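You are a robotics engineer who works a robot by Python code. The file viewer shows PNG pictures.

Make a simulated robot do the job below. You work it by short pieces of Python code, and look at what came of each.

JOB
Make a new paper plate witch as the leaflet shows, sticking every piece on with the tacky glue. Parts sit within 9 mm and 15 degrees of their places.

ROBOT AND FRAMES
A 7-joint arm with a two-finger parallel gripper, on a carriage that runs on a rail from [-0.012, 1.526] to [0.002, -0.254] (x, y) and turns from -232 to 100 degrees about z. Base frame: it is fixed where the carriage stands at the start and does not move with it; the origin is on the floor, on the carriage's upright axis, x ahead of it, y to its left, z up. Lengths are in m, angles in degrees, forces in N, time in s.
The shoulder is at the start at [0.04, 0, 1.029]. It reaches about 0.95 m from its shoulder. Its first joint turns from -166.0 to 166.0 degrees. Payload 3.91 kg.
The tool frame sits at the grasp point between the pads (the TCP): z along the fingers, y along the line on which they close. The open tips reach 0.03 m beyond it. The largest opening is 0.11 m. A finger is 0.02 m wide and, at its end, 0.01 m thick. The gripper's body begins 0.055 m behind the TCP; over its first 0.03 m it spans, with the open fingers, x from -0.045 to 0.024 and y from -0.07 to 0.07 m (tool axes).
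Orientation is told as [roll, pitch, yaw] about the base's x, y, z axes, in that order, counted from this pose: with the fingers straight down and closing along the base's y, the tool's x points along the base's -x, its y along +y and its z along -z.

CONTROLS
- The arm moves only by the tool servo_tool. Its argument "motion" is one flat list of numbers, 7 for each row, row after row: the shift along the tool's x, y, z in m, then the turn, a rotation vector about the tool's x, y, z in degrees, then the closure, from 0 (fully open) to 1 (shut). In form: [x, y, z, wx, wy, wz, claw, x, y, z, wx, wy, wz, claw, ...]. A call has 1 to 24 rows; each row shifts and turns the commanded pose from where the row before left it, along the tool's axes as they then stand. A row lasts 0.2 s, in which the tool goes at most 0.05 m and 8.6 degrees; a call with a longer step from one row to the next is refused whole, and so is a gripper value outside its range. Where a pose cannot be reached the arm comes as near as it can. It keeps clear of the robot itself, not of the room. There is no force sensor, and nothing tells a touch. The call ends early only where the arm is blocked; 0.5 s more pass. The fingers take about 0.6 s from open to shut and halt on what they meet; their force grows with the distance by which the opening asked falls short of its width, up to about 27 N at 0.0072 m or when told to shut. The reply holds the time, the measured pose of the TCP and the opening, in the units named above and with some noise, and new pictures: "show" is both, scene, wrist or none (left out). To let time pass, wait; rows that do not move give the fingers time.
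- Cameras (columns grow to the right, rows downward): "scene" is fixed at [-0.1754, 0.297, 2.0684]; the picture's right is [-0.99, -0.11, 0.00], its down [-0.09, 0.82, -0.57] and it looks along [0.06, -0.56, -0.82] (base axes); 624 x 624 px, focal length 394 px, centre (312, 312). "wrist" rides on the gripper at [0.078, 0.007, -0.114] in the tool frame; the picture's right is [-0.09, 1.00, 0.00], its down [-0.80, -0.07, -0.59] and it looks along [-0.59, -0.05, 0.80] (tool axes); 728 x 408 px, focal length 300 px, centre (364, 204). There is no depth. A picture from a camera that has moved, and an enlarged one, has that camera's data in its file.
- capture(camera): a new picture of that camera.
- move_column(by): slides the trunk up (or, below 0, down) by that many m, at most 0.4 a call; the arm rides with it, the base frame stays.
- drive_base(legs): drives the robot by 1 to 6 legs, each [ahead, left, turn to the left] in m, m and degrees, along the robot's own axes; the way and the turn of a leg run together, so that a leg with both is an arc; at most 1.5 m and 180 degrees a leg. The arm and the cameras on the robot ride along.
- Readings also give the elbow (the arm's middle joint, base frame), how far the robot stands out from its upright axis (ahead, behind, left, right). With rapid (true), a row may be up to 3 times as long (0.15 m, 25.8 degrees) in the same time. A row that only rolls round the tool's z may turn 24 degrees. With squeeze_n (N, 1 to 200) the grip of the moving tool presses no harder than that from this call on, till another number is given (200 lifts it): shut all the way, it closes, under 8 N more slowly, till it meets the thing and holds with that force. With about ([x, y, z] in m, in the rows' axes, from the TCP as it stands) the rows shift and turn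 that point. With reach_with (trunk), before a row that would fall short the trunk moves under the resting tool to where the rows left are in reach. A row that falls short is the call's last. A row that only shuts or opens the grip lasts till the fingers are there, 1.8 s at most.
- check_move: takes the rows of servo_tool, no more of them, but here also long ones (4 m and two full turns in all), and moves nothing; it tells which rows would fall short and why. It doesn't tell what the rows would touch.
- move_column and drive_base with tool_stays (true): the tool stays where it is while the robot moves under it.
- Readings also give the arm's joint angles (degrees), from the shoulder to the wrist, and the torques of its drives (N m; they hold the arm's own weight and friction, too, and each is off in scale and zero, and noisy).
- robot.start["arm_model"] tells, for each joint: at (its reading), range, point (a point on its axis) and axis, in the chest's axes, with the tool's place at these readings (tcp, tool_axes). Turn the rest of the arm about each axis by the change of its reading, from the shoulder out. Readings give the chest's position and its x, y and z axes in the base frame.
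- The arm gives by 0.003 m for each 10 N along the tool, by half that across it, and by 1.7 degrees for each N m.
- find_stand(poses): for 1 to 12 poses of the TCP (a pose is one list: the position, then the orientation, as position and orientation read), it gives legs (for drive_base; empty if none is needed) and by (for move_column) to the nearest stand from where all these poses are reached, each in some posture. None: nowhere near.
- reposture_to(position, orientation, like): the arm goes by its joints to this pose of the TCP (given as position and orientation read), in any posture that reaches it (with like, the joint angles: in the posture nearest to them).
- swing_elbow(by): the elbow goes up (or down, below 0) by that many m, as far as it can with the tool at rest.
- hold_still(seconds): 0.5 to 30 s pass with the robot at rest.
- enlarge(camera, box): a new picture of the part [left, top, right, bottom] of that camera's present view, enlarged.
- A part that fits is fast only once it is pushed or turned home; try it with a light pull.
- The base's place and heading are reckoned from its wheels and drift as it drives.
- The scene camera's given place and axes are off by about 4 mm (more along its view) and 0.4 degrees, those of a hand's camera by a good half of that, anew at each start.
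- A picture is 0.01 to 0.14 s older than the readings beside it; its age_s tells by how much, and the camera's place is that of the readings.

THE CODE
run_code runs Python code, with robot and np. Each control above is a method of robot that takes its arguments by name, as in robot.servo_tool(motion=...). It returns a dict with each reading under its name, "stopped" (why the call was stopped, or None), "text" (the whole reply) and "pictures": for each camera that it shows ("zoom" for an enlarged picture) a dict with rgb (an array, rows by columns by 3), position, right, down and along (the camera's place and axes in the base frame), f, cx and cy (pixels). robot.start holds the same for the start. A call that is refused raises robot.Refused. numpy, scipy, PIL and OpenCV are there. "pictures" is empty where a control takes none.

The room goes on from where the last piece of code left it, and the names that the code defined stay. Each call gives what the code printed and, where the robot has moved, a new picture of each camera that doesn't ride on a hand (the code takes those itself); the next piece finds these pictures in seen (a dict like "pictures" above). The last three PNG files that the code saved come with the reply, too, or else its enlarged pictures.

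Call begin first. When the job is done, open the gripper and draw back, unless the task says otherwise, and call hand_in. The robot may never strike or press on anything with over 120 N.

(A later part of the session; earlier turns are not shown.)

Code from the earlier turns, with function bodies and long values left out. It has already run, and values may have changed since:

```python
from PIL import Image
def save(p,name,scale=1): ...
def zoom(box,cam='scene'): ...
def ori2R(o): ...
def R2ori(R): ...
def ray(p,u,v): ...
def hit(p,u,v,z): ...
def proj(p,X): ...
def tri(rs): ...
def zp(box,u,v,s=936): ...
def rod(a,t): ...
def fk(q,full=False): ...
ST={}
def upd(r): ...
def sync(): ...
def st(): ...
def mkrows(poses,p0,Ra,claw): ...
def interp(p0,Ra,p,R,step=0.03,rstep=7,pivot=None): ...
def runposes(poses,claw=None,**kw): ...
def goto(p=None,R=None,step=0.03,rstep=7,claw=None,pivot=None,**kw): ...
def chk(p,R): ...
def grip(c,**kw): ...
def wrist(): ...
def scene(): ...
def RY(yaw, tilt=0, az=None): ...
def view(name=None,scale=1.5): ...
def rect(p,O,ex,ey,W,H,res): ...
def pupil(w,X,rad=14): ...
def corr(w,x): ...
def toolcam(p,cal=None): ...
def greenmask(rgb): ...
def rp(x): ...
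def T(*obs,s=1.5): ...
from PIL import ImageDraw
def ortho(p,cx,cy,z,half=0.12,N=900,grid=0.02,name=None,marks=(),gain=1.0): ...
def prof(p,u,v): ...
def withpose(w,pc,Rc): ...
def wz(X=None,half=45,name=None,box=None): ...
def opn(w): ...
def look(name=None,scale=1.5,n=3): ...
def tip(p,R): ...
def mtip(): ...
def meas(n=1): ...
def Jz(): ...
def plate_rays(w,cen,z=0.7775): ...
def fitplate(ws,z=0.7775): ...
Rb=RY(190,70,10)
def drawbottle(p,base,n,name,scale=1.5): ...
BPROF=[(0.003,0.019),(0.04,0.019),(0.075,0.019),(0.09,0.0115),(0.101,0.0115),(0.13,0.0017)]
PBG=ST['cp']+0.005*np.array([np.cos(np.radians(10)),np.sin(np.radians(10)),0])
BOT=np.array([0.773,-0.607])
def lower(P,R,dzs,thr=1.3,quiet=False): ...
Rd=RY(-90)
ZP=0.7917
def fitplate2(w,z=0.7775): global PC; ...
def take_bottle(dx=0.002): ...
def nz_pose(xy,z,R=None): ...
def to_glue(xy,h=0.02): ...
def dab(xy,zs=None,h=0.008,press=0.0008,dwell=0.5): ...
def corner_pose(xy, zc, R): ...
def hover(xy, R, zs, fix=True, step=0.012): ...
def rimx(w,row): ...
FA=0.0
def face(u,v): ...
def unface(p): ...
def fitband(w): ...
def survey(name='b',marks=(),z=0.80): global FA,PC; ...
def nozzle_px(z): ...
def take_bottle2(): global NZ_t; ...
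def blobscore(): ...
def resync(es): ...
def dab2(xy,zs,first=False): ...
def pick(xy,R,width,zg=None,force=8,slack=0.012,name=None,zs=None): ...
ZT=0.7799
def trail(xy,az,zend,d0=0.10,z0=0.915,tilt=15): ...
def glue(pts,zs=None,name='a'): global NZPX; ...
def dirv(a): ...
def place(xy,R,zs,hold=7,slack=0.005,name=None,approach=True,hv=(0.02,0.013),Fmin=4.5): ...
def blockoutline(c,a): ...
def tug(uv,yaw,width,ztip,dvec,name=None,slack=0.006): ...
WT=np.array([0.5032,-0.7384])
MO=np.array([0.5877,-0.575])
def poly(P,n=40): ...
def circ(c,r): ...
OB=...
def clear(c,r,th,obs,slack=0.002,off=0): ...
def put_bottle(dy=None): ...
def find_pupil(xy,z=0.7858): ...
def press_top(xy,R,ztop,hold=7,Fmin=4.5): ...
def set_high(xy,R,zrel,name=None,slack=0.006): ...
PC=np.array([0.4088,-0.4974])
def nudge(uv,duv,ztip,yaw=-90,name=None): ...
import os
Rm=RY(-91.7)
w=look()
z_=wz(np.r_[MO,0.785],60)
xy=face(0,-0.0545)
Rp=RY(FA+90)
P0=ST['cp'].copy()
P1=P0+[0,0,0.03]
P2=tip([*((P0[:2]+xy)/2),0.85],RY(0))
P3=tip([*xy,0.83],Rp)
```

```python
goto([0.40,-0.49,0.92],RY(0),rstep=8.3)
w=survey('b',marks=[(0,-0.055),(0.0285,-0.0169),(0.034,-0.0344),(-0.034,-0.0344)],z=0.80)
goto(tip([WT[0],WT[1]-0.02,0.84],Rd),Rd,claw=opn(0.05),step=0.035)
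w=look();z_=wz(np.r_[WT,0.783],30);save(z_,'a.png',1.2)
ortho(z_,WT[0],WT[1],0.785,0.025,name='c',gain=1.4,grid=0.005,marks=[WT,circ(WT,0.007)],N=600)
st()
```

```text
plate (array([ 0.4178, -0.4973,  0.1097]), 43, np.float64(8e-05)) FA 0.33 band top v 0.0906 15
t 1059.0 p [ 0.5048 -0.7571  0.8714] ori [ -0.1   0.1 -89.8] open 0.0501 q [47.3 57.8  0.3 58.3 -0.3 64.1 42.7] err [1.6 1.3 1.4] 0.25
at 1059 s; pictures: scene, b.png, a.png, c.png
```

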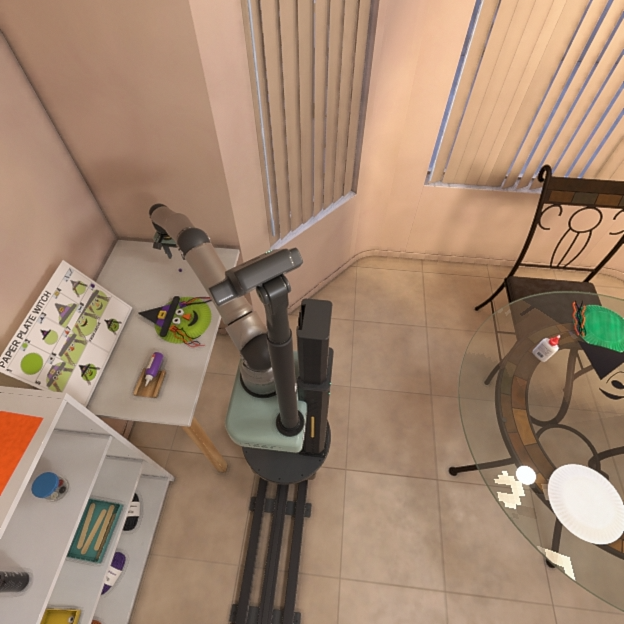

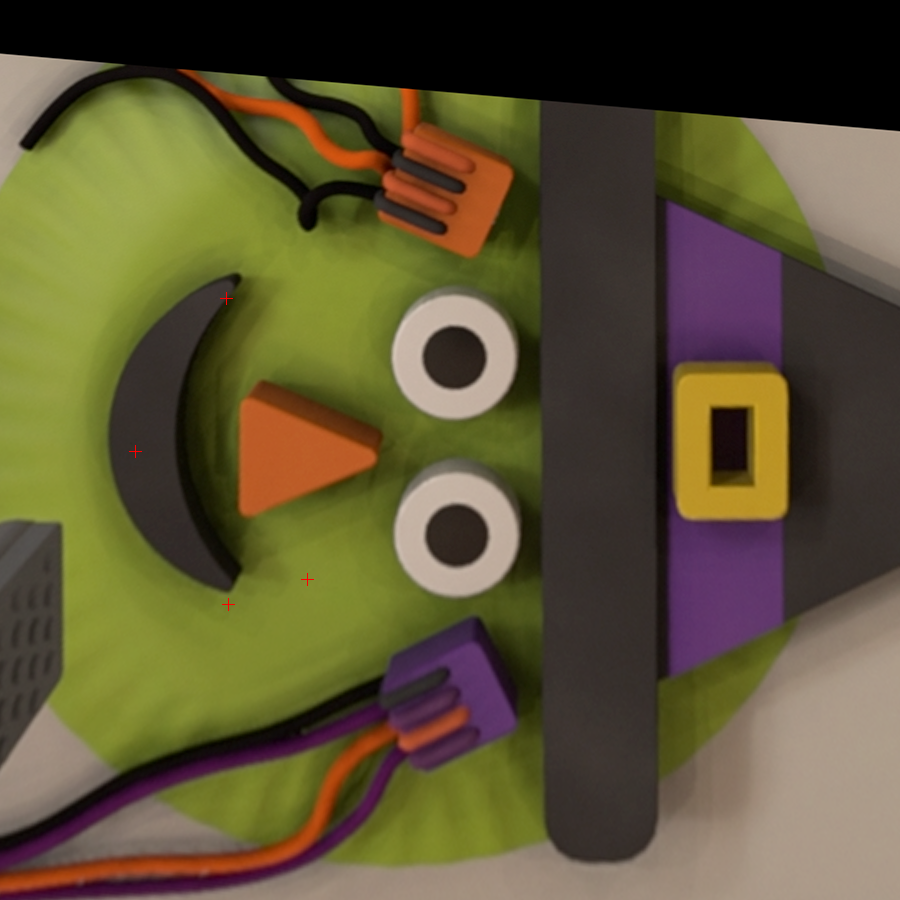

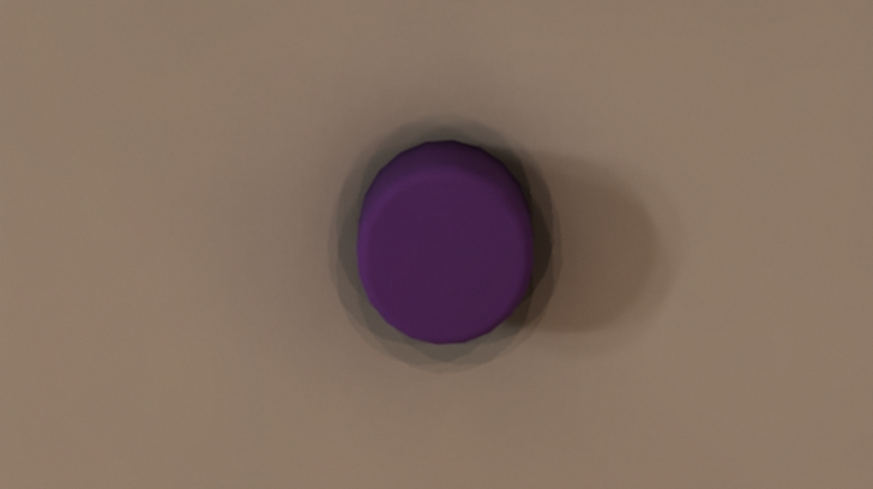

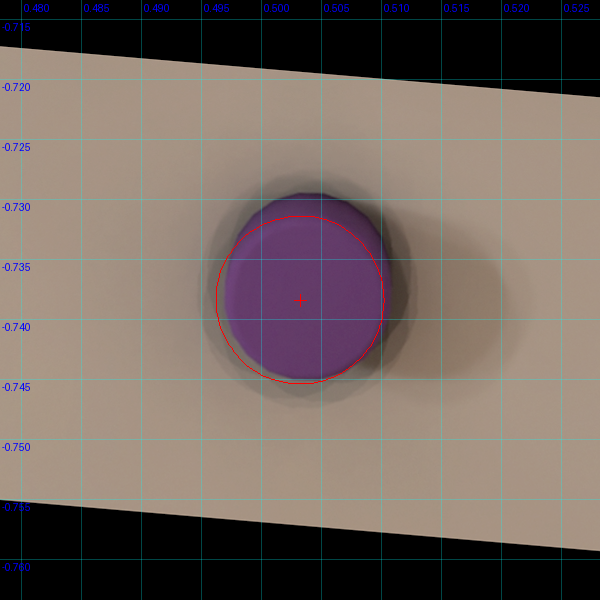

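```python
print({k:(v.min(0).round(4),v.max(0).round(4)) for k,v in OB.items()})
def px2uv(P):
    P=np.array(P,float);c=face(0,0.015)
    return np.array([unface(np.r_[c[0]+(a-450)*0.2/900,c[1]-(b-450)*0.2/900]) for a,b in P])
def dens(P,closed=True,n=30):
    P=np.array(P);Q=np.vstack([P,P[:1]]) if closed else P
    return np.vstack([np.linspace(Q[i],Q[i+1],n) for i in range(len(Q)-1)])
OB2={}
OB2['mouth']=dens(px2uv([(241,568),(232,591),(190,572),(150,540),(120,495),(109,440),(178,440),(184,485),(205,530)]))
OB2['nose']=dens(px2uv([(240,400),(240,508),(248,511),(378,458),(381,440),(262,385)]))
OB2['eye']=circ(px2uv([(457,535)])[0],0.014)
OB2['hair']=dens(px2uv([(475,618),(517,712),(428,763),(380,690),(382,664)]))
OB2['yarn']=dens(px2uv([(382,680),(330,703),(290,728),(230,745),(150,770)]),False)
OB=OB2
print({k:(v.min(0).round(4),v.max(0).round(4)) for k,v in OB.items()})
T=np.array([0.0285,-0.0169])
for sh in [(0,0),(0.001,0),(0.002,0),(0.002,-0.001),(0.003,0),(0.003,-0.001)]:
    for offmax in (0,0.003,0.005):
        res=[(clear(T+sh,0.007,th,list(OB),slack=0.002,off=off),th,off) for th in range(-90,90,2) for off in np.linspace(-offmax,offmax,5)]
        b=max(res);print(sh,offmax,'clear mm',round(b[0]*1000,1),'th',b[1],'off',round(b[2],4))
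```

```text
{'brim': (array([-0.09 ,  0.036]), array([0.09 , 0.036])), 'hl': (array([-0.0715, -0.0001]), array([-0.0425,  0.0301])), 'hr': (array([ 0.0425, -0.0001]), array([0.0715, 0.0301])), 'el': (array([-0.0338,  0.0026]), array([-0.0058,  0.0306])), 'er': (array([0.0058, 0.0026]), array([0.0338, 0.0306])), 'nose': (array([-0.0135, -0.031 ]), array([0.0135, 0.    ])), 'mouth': (array([-0.034, -0.047]), array([ 0.034, -0.034]))}
{'mouth': (array([-0.0027, -0.0608]), array([ 0.0311, -0.0316])), 'nose': (array([-0.0147, -0.0317]), array([ 0.0133, -0.0003])), 'eye': (array([0.0049, 0.0024]), array([0.0329, 0.0304])), 'hair': (array([ 0.0374, -0.0009]), array([0.0695, 0.0295])), 'yarn': (array([ 0.051 , -0.0521]), array([ 0.0707, -0.0004]))}
(0, 0) 0 clear mm 0.3 th -36 off 0.0
(0, 0) 0.003 clear mm 0.5 th -22 off 0.003
(0, 0) 0.005 clear mm 0.8 th -14 off 0.005
(0.001, 0) 0 clear mm 0.9 th 22 off 0.0
(0.001, 0) 0.003 clear mm 0.9 th -20 off 0.003
(0.001, 0) 0.005 clear mm 1.4 th -62 off 0.005
(0.002, 0) 0 clear mm 1.8 th 22 off 0.0
(0.002, 0) 0.003 clear mm 1.8 th 22 off 0.0
(0.002, 0) 0.005 clear mm 1.9 th -62 off 0.005
(0.002, -0.001) 0 clear mm 1.5 th -34 off 0.0
(0.002, -0.001) 0.003 clear mm 1.7 th -20 off 0.003
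(0.002, -0.001) 0.005 clear mm 2.4 th -60 off 0.005
(0.003, 0) 0 clear mm 1.8 th 14 off 0.0
(0.003, 0) 0.003 clear mm 2.2 th 24 off 0.0015
(0.003, 0) 0.005 clear mm 2.5 th -64 off 0.005
(0.003, -0.001) 0 clear mm 1.9 th -32 off 0.0
(0.003, -0.001) 0.003 clear mm 2.2 th -54 off 0.003
(0.003, -0.001) 0.005 clear mm 3.0 th -60 off 0.005
at 1059 s; pictures: none, as the robot has not moved
```

```python
Rw=RY(FA+22);WTG=np.array([0.0303,-0.0169])
xy=face(*WTG)
goto([0.47,-0.62,0.90],RY(-35),rstep=8.3)
goto(tip([*xy,0.85],Rw),Rw,claw=opn(0.018),rstep=8.3)
hover(xy,Rw,(0.825,0.815))
goto(tip([*xy,0.808],Rw),Rw,step=0.005);w=look();z_=wz(box=[295,85,435,225]);save(z_,'a.png',1.4)
def foot(o=None):
    o=ST['open'] if o is None else o
    t=mtip();R=ST['mR'];out=[]
    for s in (1,-1):
        out.append(np.array([t+R[:,0]*a+R[:,1]*s*b for a,b in [(-0.01,o/2),(0.01,o/2),(0.01,o/2+0.01),(-0.01,o/2+0.01),(-0.01,o/2)]]))
    return out
ortho(z_,*xy,0.80,0.04,name='b',gain=1.4,grid=0,marks=foot()+[circ(mtip()[:2],0.007)]+[np.array([face(*q) for q in OB[k]]) for k in OB],N=800)
print(unface(mtip()).round(4),mtip());st()
```

```text
err mm [[1.3, 2.3, 1.4], [-0.2, 1.8, 1.9]] [-0.29 -0.2  -0.14]
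[ 0.032  -0.0166] [ 0.4013 -0.5294  0.8081]
t 1065.1 p [ 0.4015 -0.5295  0.8391] ori [ 0.3  0.3 22.7] open 0.0181 q [ 57.9  34.5  25.4 117.  -25.7  34.2 -37.5] err [ 0.4 -1.8  1.1] 0.56
at 1065 s; pictures: scene, a.png, b.png
```

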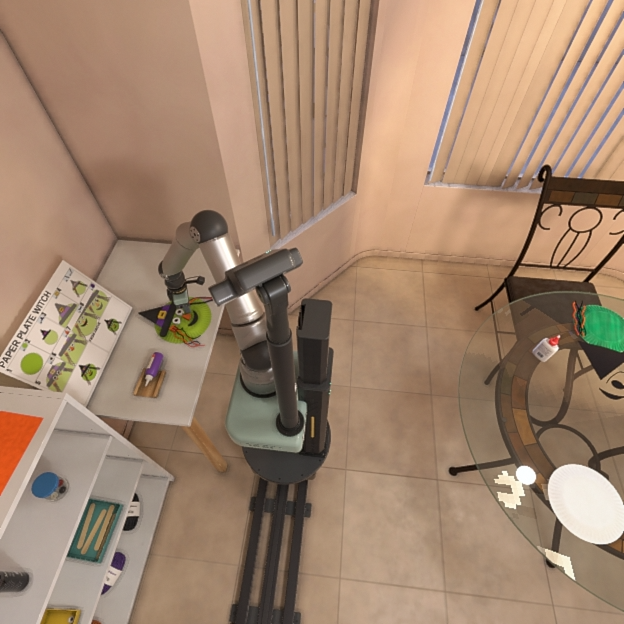

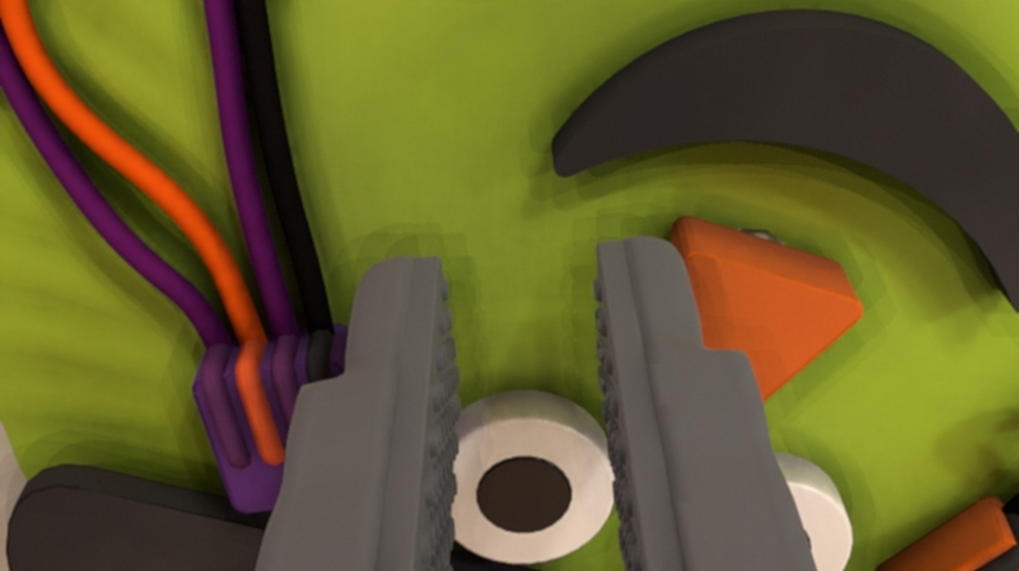

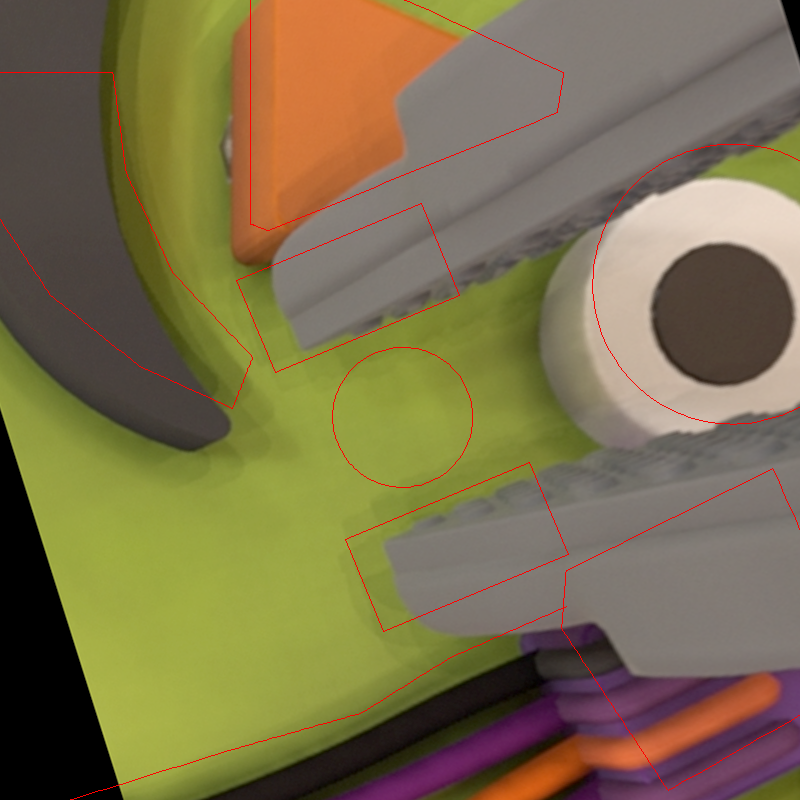

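```python
WXY=np.array([0.4003,-0.5304])
hover(WXY,Rw,(0.809,0.807))
goto(tip([*WXY,0.8055],Rw),Rw,step=0.004);meas();t0=ST['tau'].copy();J=Jz()[:,2]
for z in (0.803,0.801,0.799,0.797,0.7955):
    goto(tip([*WXY,z],Rw),Rw,step=0.003);meas();d=(ST['tau']-t0)[1:4];F=-(d@J[1:4])/(J[1:4]@J[1:4]);print(z,mtip().round(4),round(F,1))
    if F>3: break
w=look();z_=wz(box=[295,85,435,225]);save(z_,'a.png',1.4)
goto(tip([*WXY,0.812],Rw),Rw,step=0.005);goto(tip([*WXY,0.85],Rw),Rw,step=0.02)
goto(tip([*WT,0.84],Rw),Rw,claw=opn(0.03),step=0.04)
hover(WT,Rw,(0.81,0.80));w=look();z_=wz(box=[305,75,425,195])
ortho(z_,WT[0],WT[1],0.785,0.025,name='b',gain=1.4,grid=0.005,marks=[WT,circ(WT,0.007)]+foot(),N=600);print(mtip());st()
```

```text
err mm [[0.0, -0.3, -0.6], [0.5, -0.7, 0.5]] [0.12 0.4  0.4 ]
0.803 [ 0.402  -0.531   0.8023] 0.7
0.801 [ 0.4006 -0.5313  0.8005] 0.1
0.799 [ 0.3999 -0.5315  0.7988] -0.5
0.797 [ 0.4006 -0.5329  0.7968] 0.1
0.7955 [ 0.3996 -0.5316  0.7941] -0.2
err mm [[-0.3, -0.4, -0.3], [-1.0, -0.3, 0.5]] [ 0.18 -0.1  -0.16]
[ 0.5022 -0.7387  0.8005]
t 1074.3 p [ 0.5029 -0.7398  0.8305] ori [ 0.1 -0.2 22.1] open 0.03 q [ 58.6  60.5  24.2  64.4 -24.2  59.7 -55.6] err [ 0.4 -1.   0.4] 0.09
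at 1074 s; pictures: scene, a.png, b.png
```

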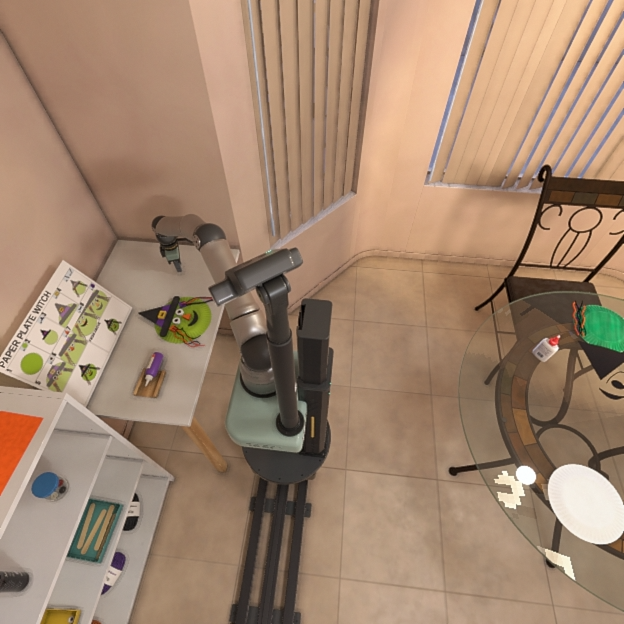

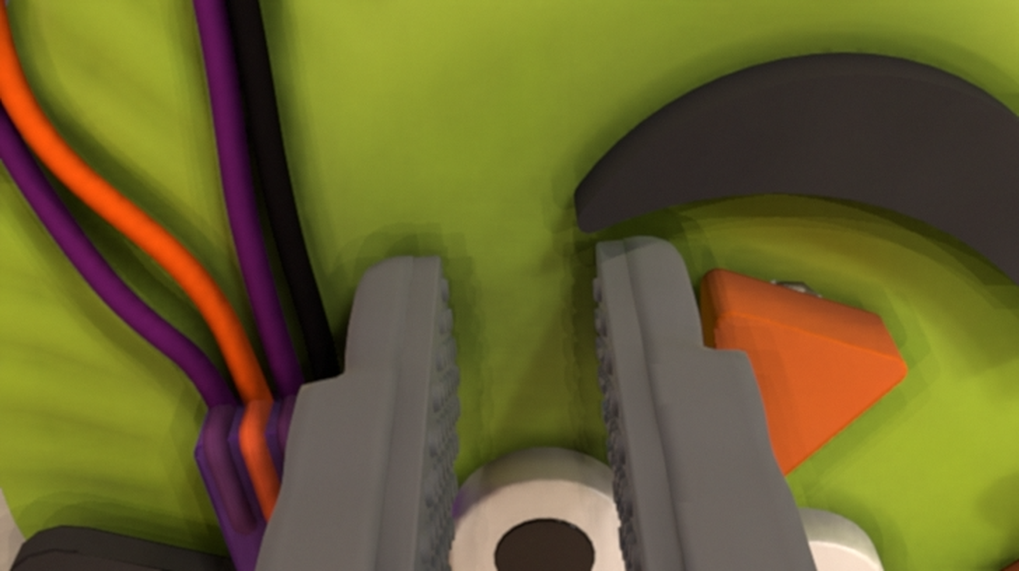

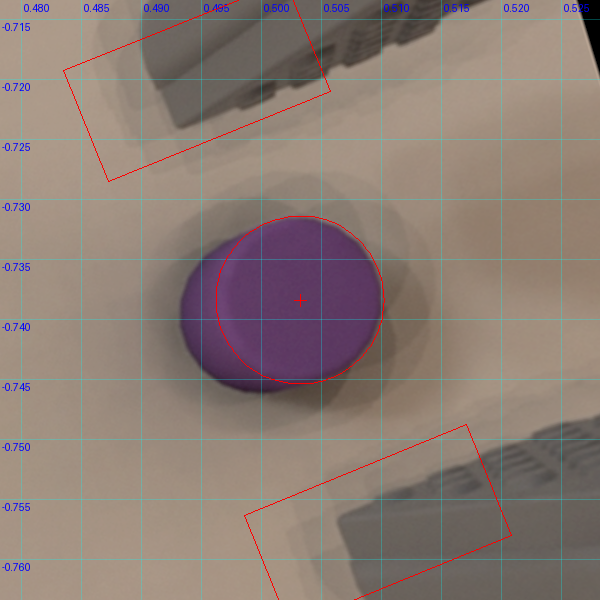

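```python
goto(tip([*WT,0.85],Rw),Rw,step=0.02)
goto([0.48,-0.60,0.93],RY(-35),rstep=8.3,step=0.035)
goto([0.47,-0.45,0.94],Rd,rstep=8.3,step=0.035)
glue([(0.0303,-0.0169)])
print('after glue',ST['t'],ST['open'])
goto([0.46,-0.38,0.93],RY(-90,-15),rstep=8.3,step=0.04)
goto([0.48,-0.55,0.91],RY(-45),rstep=8.3,step=0.045,claw=opn(0.028))
zb=pick(WT,Rw,0.014,zg=ZT+0.002,force=6,slack=0.012,name='b')
st()
```

```text
nozzle px 354.7 72.0 [ 0.0638 -0.0001  0.0819] [ 0.4525 -0.1999  0.8064] open 0.0373
dab [ 0.0303 -0.0169] t 1093.3 [ 0.9 -0.9 -1.4] [(0.003, 1551, np.float64(0.8), np.float64(-0.5))]
after glue 1102.3 0.0604
err mm [[-0.5, 0.7, -0.9], [-0.6, -0.2, -0.8]] [-0.2  -0.09  0.02]
grasp [ 0.5043 -0.7383  0.7829] open 0.0131 t 1112.1
open 0.0131
t 1113.2 p [ 0.5025 -0.7398  0.838 ] ori [ 0.3 -0.1 22.2] open 0.0131 q [ 57.3  59.5  21.9  64.2 -21.6  60.3 -57. ] err [-0.7 -1.4  1.1] 0.34
at 1113 s; pictures: scene, a.png, b.png
```

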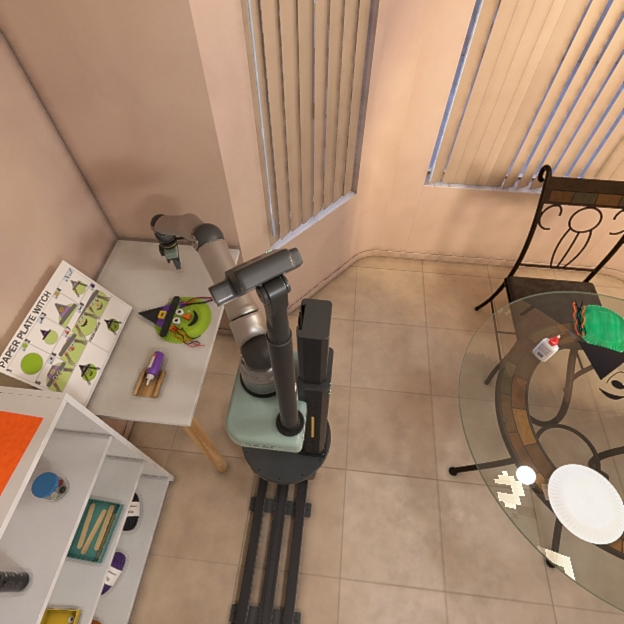

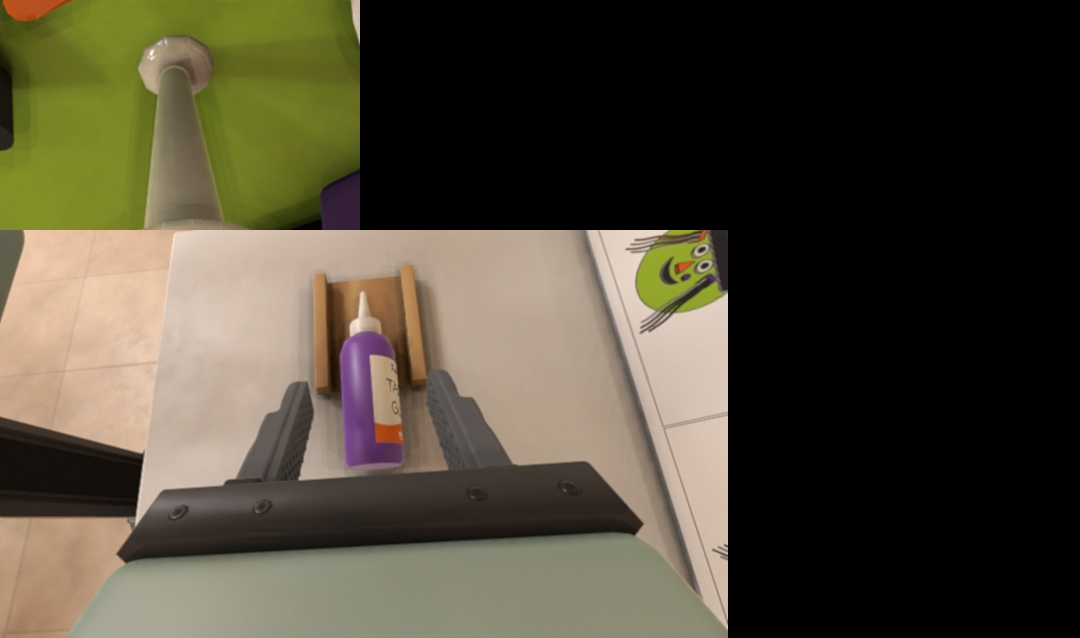

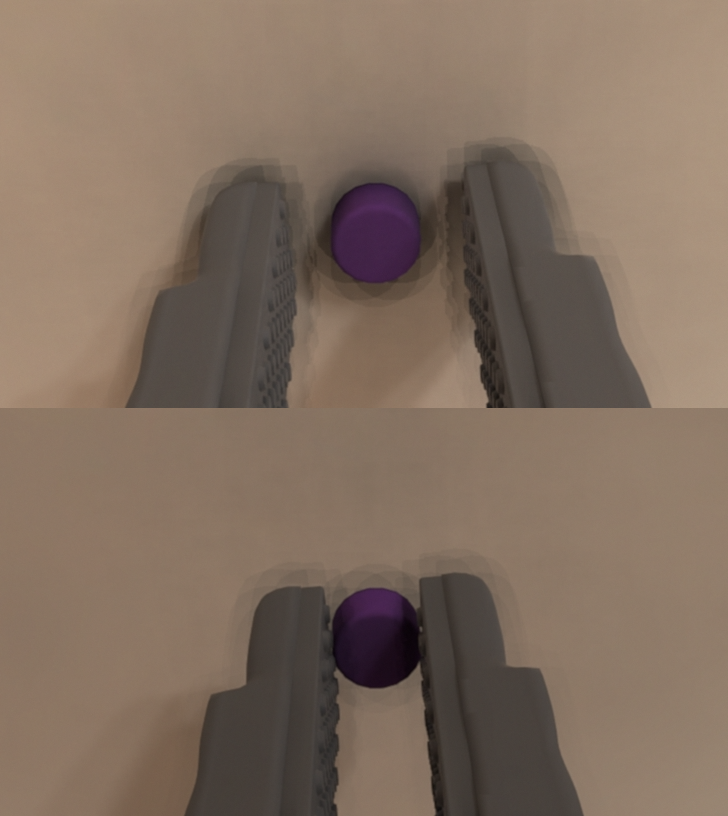

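```python
WXY=np.array([0.4002,-0.5306])
goto(tip([*WT,0.835],Rw),Rw,step=0.02)
goto(tip([*WXY,0.835],Rw),Rw,step=0.04)
hover(WXY,Rw,(0.82,0.813))
goto(tip([*WXY,0.809],Rw),Rw,step=0.005);w=look();z_=wz(box=[295,85,435,225]);save(z_,'a.png',1.4)
ortho(z_,*WXY,ZP,0.04,name='b',gain=1.4,grid=0,marks=foot()+[circ(mtip()[:2],0.007)],N=800)
print(mtip());st()
```

```text
err mm [[0.1, 1.5, 1.8], [-0.5, 0.6, 1.2]] [ 0.29 -0.03  0.07]
[ 0.3999 -0.5322  0.8091]
t 1117.8 p [ 0.4003 -0.5325  0.8392] ori [-0.2  0.1 22.2] open 0.0131 q [ 55.9  33.7  22.5 117.2 -23.2  33.2 -39.5] err [ 0.1 -1.9  0.2] 0.26
at 1118 s; pictures: scene, a.png, b.png
```

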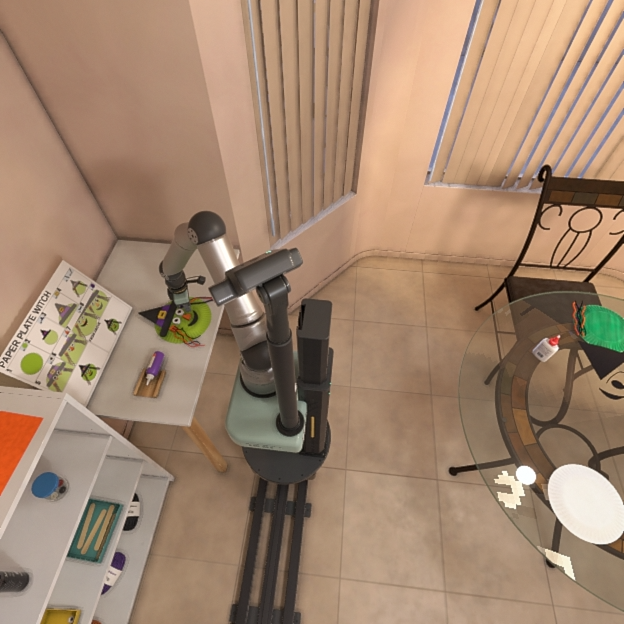

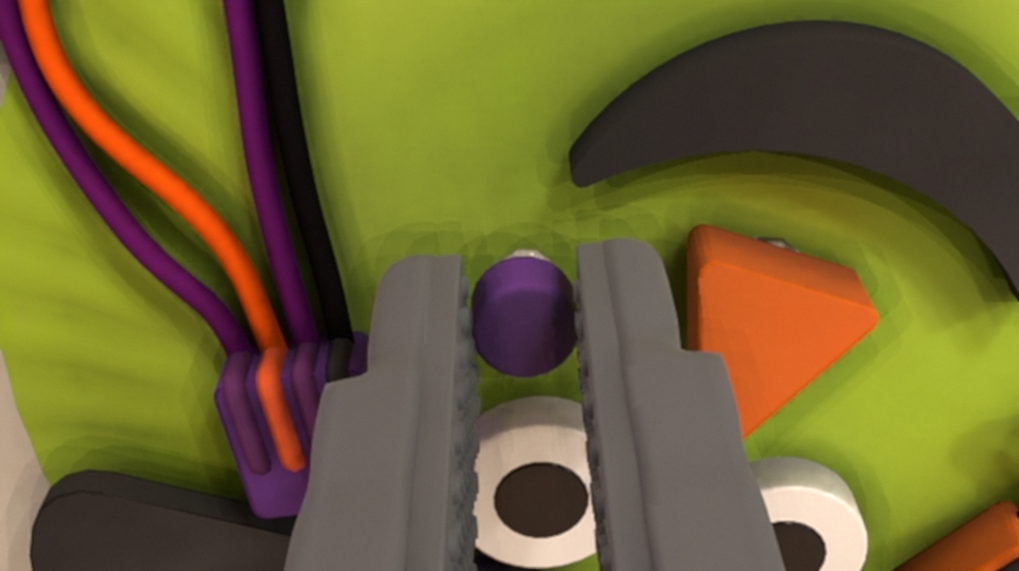

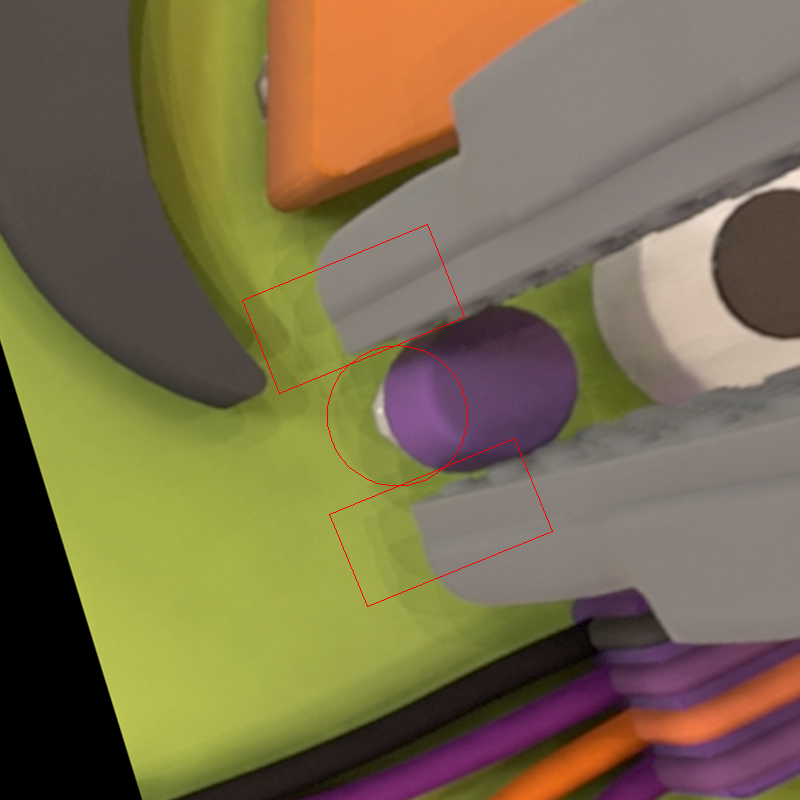

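```python
WXY=np.array([0.4008,-0.5298])
place(WXY,Rw,ZP,name='a',approach=False,hv=(0.012,0.009),slack=0.0045)
goto(tip([*WXY,0.86],Rw),Rw,step=0.02)
goto([0.43,-0.50,0.92],RY(-35),rstep=8.3)
w=survey('b',marks=[(0,-0.055),(0.0285,-0.0169),(0.034,-0.0344),(-0.034,-0.0344)],z=0.80)
```

```text
err mm [[0.1, -0.9, 0.2], [0.9, -1.1, 0.3]] [-0.23 -0.02  0.02]
above [ 0.0335 -0.0181] 0.7986 zc 0.7947 [ -0.45 -17.33   1.93  -4.92  -0.09  -0.01   0.11]
   0.0015 0.7964 F -0.8 t 1120.3
   0 0.7964 F 2.7 t 1120.5
   -0.001 0.7932 F 1.7 t 1121.0
   -0.002 0.7928 F 3.0 t 1121.5
   -0.003 0.7923 F 5.1 t 1121.7
pressed [ 0.0319 -0.017 ] t 1128.7
open 0.0129 0.0171
plate (array([ 0.4162, -0.4973,  0.11  ]), 42, np.float64(7e-05)) FA 0.25 band top v 0.0908 15
at 1137 s; pictures: scene, a.png, b.png
```

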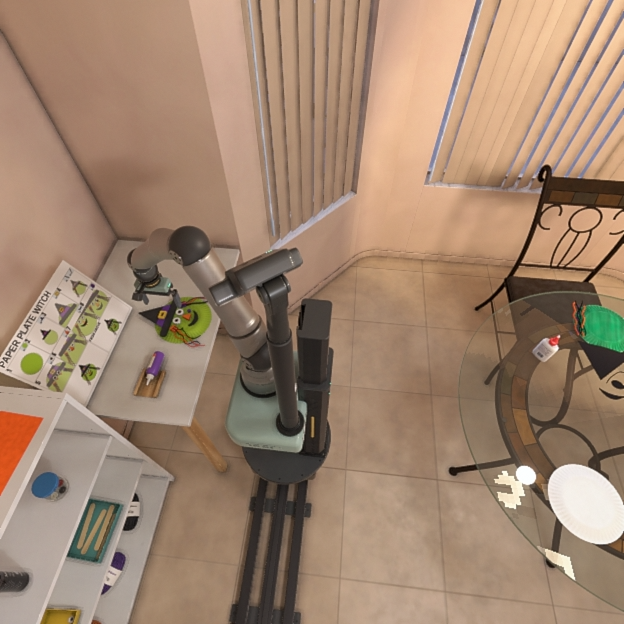

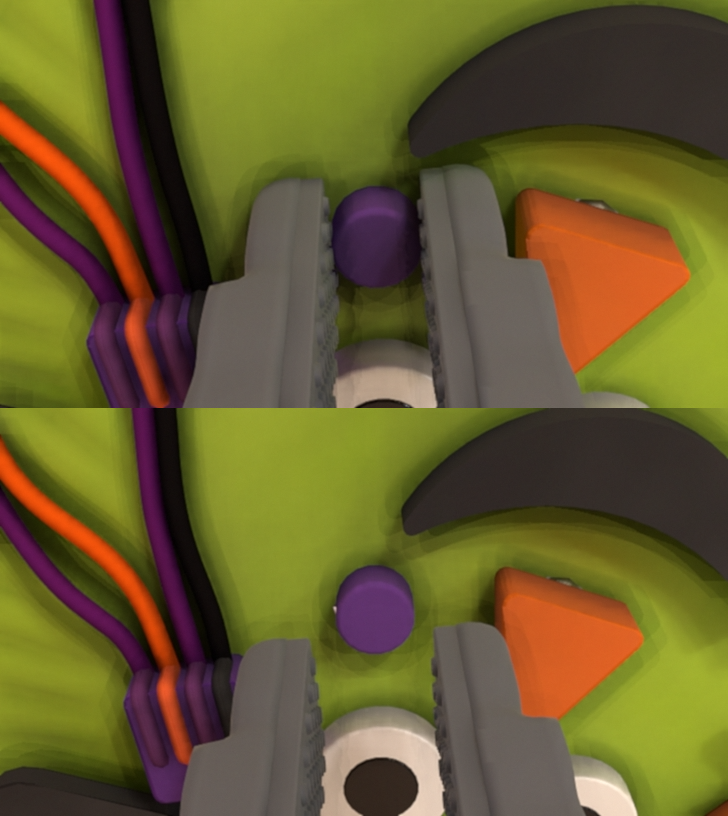

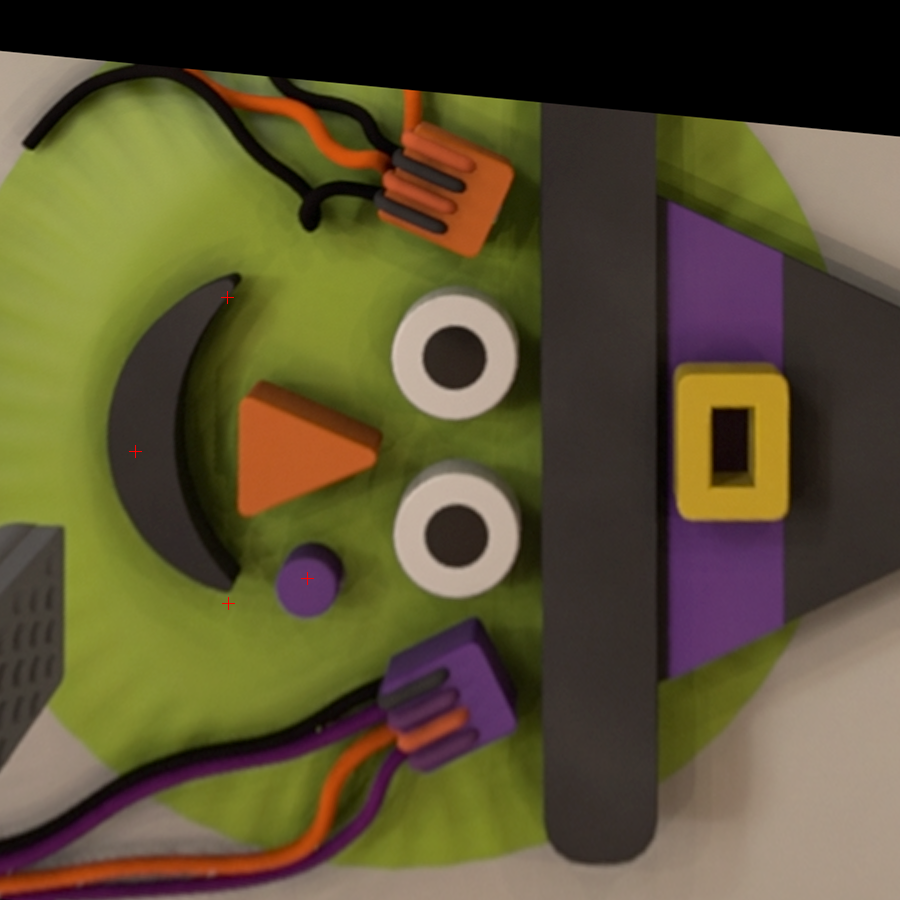

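```python
Rl2=RY(-90,25)
goto([0.453,-0.33,0.93],RY(-90,0),claw=opn(0.09),step=0.035,rstep=8)
w=look();drawbottle(w,[0.453,-0.326,0.797],[0,1,0],'a')
z_=wz(box=[280,10,450,200]);ortho(z_,0.453,-0.26,0.797,0.10,name='b',grid=0.01)
print(BPROF);print(sorted(os.listdir('pics'))[:40],len(os.listdir('pics')))
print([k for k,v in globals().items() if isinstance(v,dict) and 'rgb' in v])
```

```text
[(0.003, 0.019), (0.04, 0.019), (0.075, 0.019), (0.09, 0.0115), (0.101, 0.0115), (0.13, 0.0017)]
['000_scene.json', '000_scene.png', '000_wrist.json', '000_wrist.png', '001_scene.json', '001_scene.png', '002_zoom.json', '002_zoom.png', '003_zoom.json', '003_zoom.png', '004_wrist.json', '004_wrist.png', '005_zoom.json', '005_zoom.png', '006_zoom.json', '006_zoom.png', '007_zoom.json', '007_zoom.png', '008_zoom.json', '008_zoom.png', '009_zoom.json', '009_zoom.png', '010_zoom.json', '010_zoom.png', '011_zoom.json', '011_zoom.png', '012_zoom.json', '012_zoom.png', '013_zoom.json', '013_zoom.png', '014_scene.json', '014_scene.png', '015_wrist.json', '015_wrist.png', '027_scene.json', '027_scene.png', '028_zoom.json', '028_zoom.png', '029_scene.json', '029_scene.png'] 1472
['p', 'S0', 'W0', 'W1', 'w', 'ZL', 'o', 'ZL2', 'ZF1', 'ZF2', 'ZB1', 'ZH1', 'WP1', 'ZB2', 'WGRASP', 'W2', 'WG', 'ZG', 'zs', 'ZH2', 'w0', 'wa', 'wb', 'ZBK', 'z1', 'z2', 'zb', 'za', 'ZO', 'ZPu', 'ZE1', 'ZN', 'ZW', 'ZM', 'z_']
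at 1138 s; pictures: scene, a.png, b.png
```

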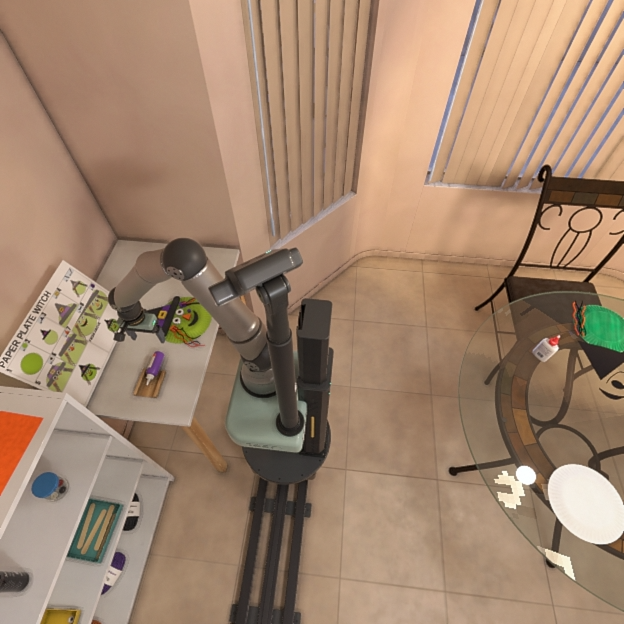

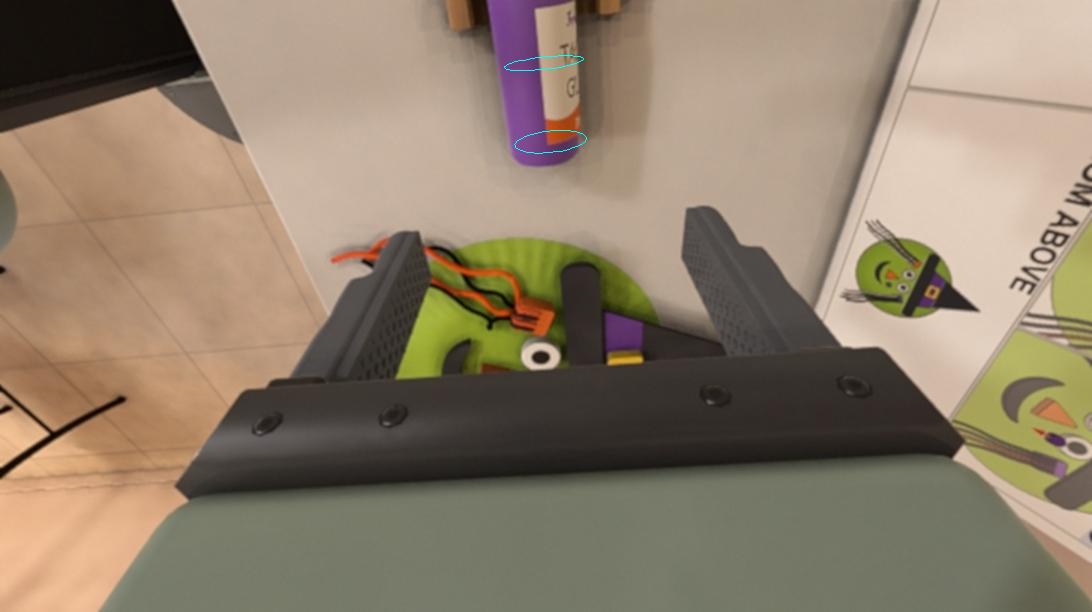

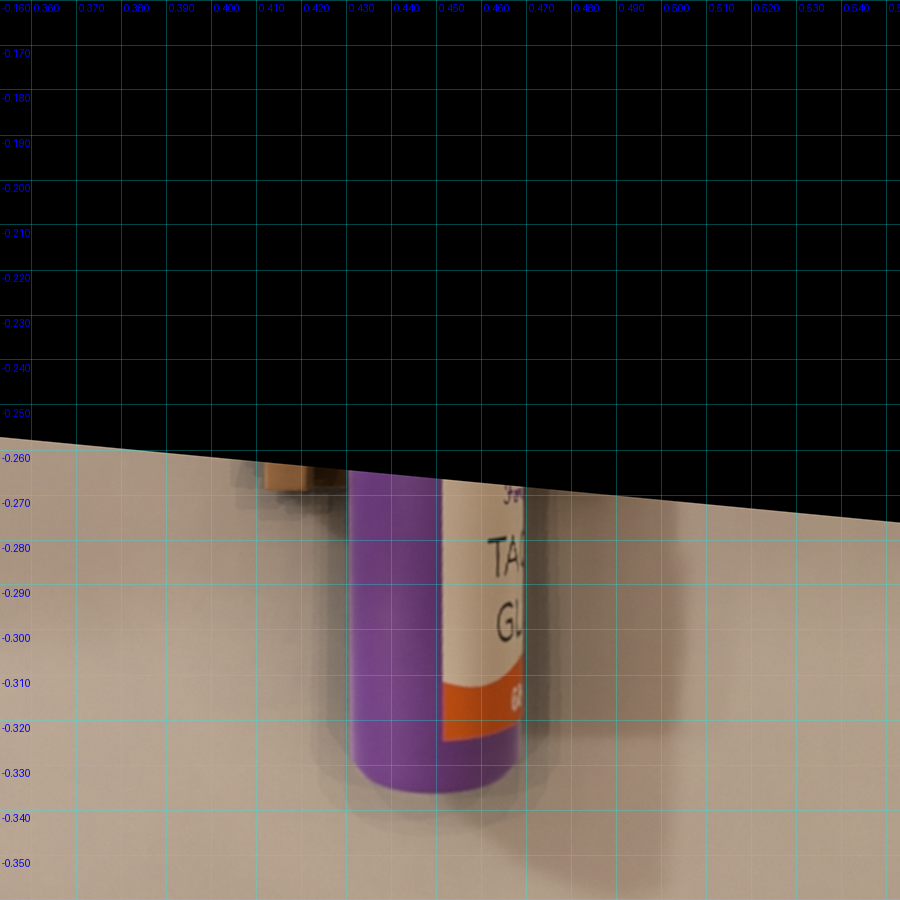

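```python
WLY=w
ims=[]
for k in ['ZB1','ZB2','WGRASP','W1','W2','W0']:
    p=globals()[k];c=proj(p,np.array([*BOT[:2],0.82]));print(k,p['position'].round(3),c.round(0),p['rgb'].shape,round(p['f']),'view az',np.degrees(np.arctan2(*(p['position'][:2]-BOT[:2])[::-1])).round(1))
def unroll(p,base,n,a0,r=0.0192,H=0.085):
    n=np.array(n,float);a0=np.array(a0,float);b0=np.cross(n,a0)
    th=np.radians(np.arange(-180,180,0.5));h=np.linspace(H,0,250)
    N=np.cos(th)[:,None]*a0+np.sin(th)[:,None]*b0
    X=np.array(base)+h[:,None,None]*n+r*N[None]
    uv=proj(p,X.reshape(-1,3)).reshape(250,-1,2).astype(np.float32)
    import cv2
    im=cv2.remap(p['rgb'],uv[...,0]-0.5,uv[...,1]-0.5,cv2.INTER_CUBIC)
    vis=((p['position']-X)*N[None]).sum(-1)>0;im[~vis]=0
    I=Image.fromarray(im);d=ImageDraw.Draw(I)
    for a in range(-180,180,30): d.line([(a+180)*2,0,(a+180)*2,12],fill=(0,255,255));d.text(((a+180)*2+2,12),str(a),fill=(0,255,255))
    return np.array(I)
rows=[unroll(globals()[k],[*BOT[:2],0.777],[0,0,1],[-1,0,0]) for k in ['ZB1','ZB2','WGRASP']]
rows.append(unroll(z_,[0.450,-0.331,0.797],[0,1,0],[0,0,1]))
Image.fromarray(np.vstack(rows)).save('a.png')
Image.fromarray(np.hstack([np.array(Image.fromarray(globals()[k]['rgb']).resize((500,int(500*globals()[k]['rgb'].shape[0]/globals()[k]['rgb'].shape[1]))).crop((0,0,500,500))) for k in ['ZB1','ZB2','WGRASP']])).save('b.png')
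```

```text
ZB1 [ 0.493 -0.636  0.968] [361. 168.] (408, 728, 3) 720 view az -174.0
ZB2 [ 0.595 -0.643  0.972] [369. 237.] (408, 728, 3) 612 view az -168.6
WGRASP [ 0.678 -0.628  0.944] [369. 180.] (408, 728, 3) 300 view az -167.4
W1 [ 0.387 -0.536  1.134] [471. 269.] (408, 728, 3) 300 view az 169.6
W2 [ 0.465 -0.323  1.06 ] [653. 261.] (408, 728, 3) 300 view az 137.3
W0 [-0.049 -0.418  1.227] [322. 361.] (408, 728, 3) 300 view az 167.1
at 1138 s; pictures: a.png, b.png
```

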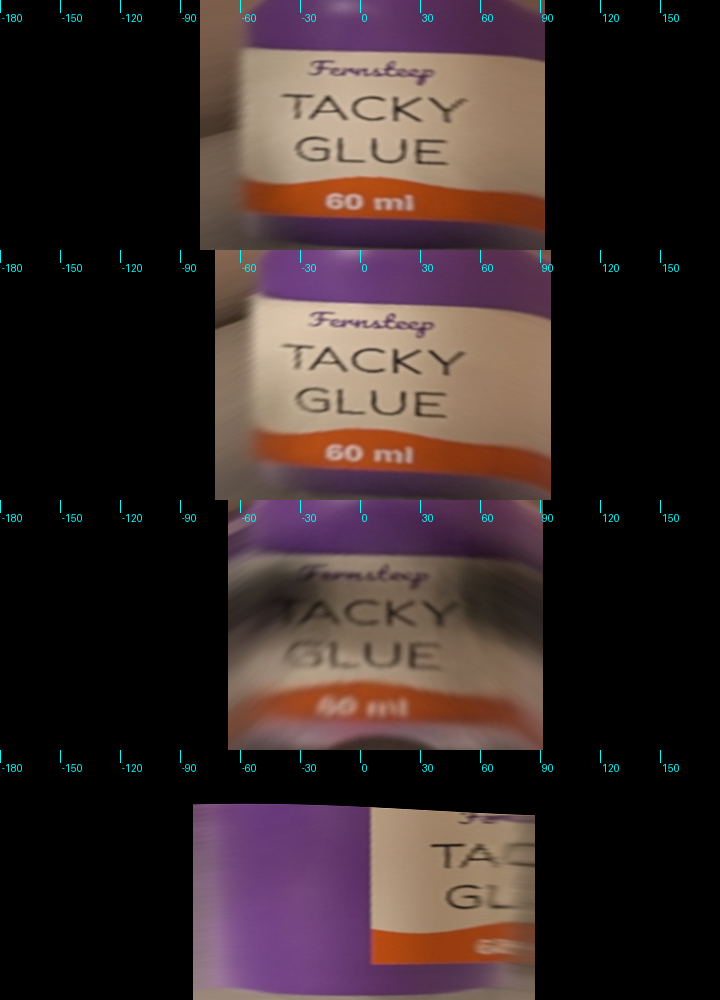

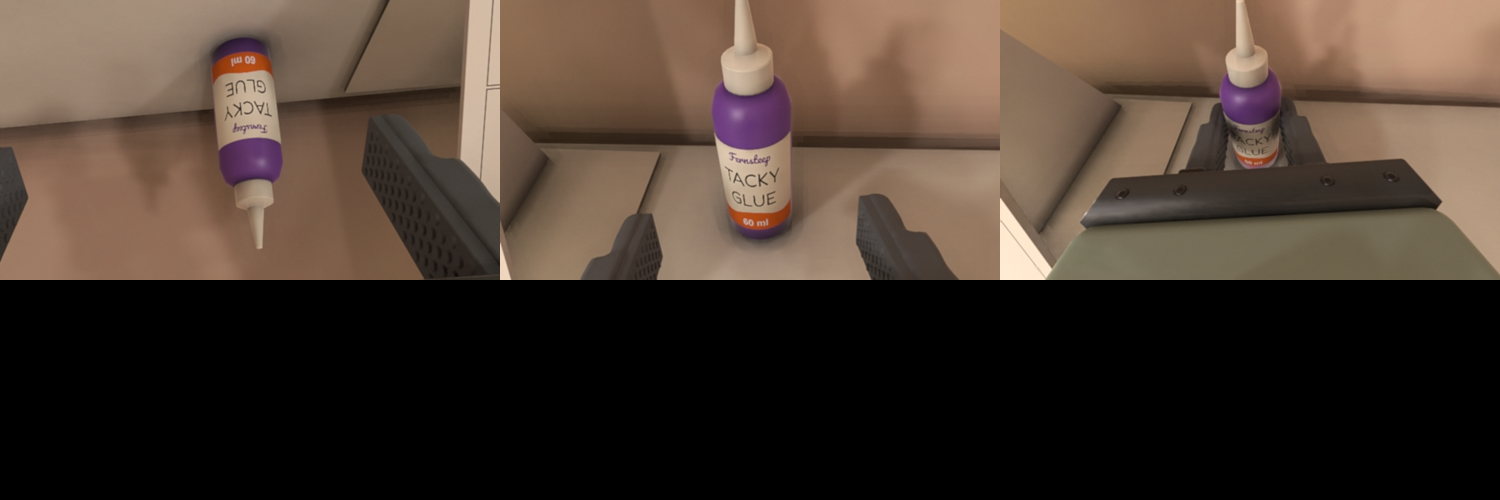

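```python
def chks(poses):
    rows=mkrows([(np.array(p,float),R) for p,R in poses],ST['cp'],ST['cR'],ST['claw'])
    return robot.check_move(motion=[float(x) for row in rows for x in row])['text']
def RU(A,tilt): return RY(A+180,tilt,A)
print(np.abs(RU(90,-25)-Rl2).max(),np.abs(RU(10,70)-Rb).max())
for A1,S in [(-60,(0.60,-0.68)),(-70,(0.59,-0.71)),(-80,(0.58,-0.73))]:
    R1=RU(A1,65);P1=np.array([*S,0.815])-0.02*R1[:,2]
    ps=[([0.45,-0.285,0.82],Rl2),([0.45,-0.30,0.95],Rl2),([0.47,-0.45,0.98],RU(45,0)),([0.52,-0.58,0.99],RU(0,35)),([0.55,-0.64,0.95],RU(A1/2,55)),(P1+[0,0,0.08],R1),(P1,R1)]
    print(A1,chks(ps))
    A2=A1+84;R2=RU(A2,70);P2=np.array([*S,0.827])-0.022*R2[:,2]
    ps+=[(P1-0.07*R1[:,2]+[0,0,0.03],R1),(P2-0.09*R2[:,2]+[0,0,0.05],R2),(P2,R2),(P2+[0,0,0.05],R2),([0.683,-0.631,0.915],Rb),(PBG,Rb)]
    print(A1,chks(ps))
```

```text
4.3261522297900274e-16 0.0
-60 every row is in reach
-60 every row is in reach
-70 every row is in reach
-70 every row is in reach
-80 every row is in reach
-80 every row is in reach
at 1138 s; pictures: scene
```

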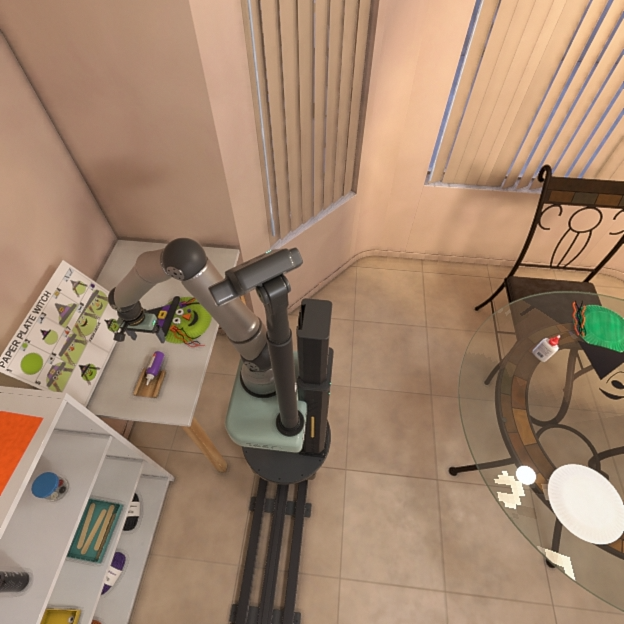

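```python
def meas_face(tag):
    survey(None);z_=wz(np.r_[face(0,-0.02),0.79],70)
    I=ortho(z_,*face(0,-0.025),0.80,0.05,gain=1.3,grid=0,N=500,marks=[face(0,-0.055),face(0.0285,-0.0169)]);print(tag,PC.round(4),round(FA,2));return np.array(I)
i0=meas_face('before')
nudge((-0.003,-0.076),np.array([0,0.0065]),0.7950)
i1=meas_face('after mouth nudge')
upd(robot.hold_still(seconds=20))
Image.fromarray(np.hstack([i0,i1])).save('a.png');print(ST['t'])
```

```text
plate (array([ 0.4171, -0.4982,  0.1103]), 42, np.float64(8e-05)) FA 0.23 band top v 0.091 15
before [ 0.4171 -0.4982] 0.23
err mm [[-0.5, -0.1, -0.5], [-0.3, -0.2, -0.4]] [ 0.15 -0.02 -0.2 ]
hand [ 5.2 -0.5  0.7] z 0.7943 t 1147.4
plate (array([ 0.419 , -0.4969,  0.1098]), 43, np.float64(9e-05)) FA 0.35 band top v 0.0906 15
after mouth nudge [ 0.419  -0.4969] 0.35
1168.7
at 1169 s; pictures: scene, a.png
```

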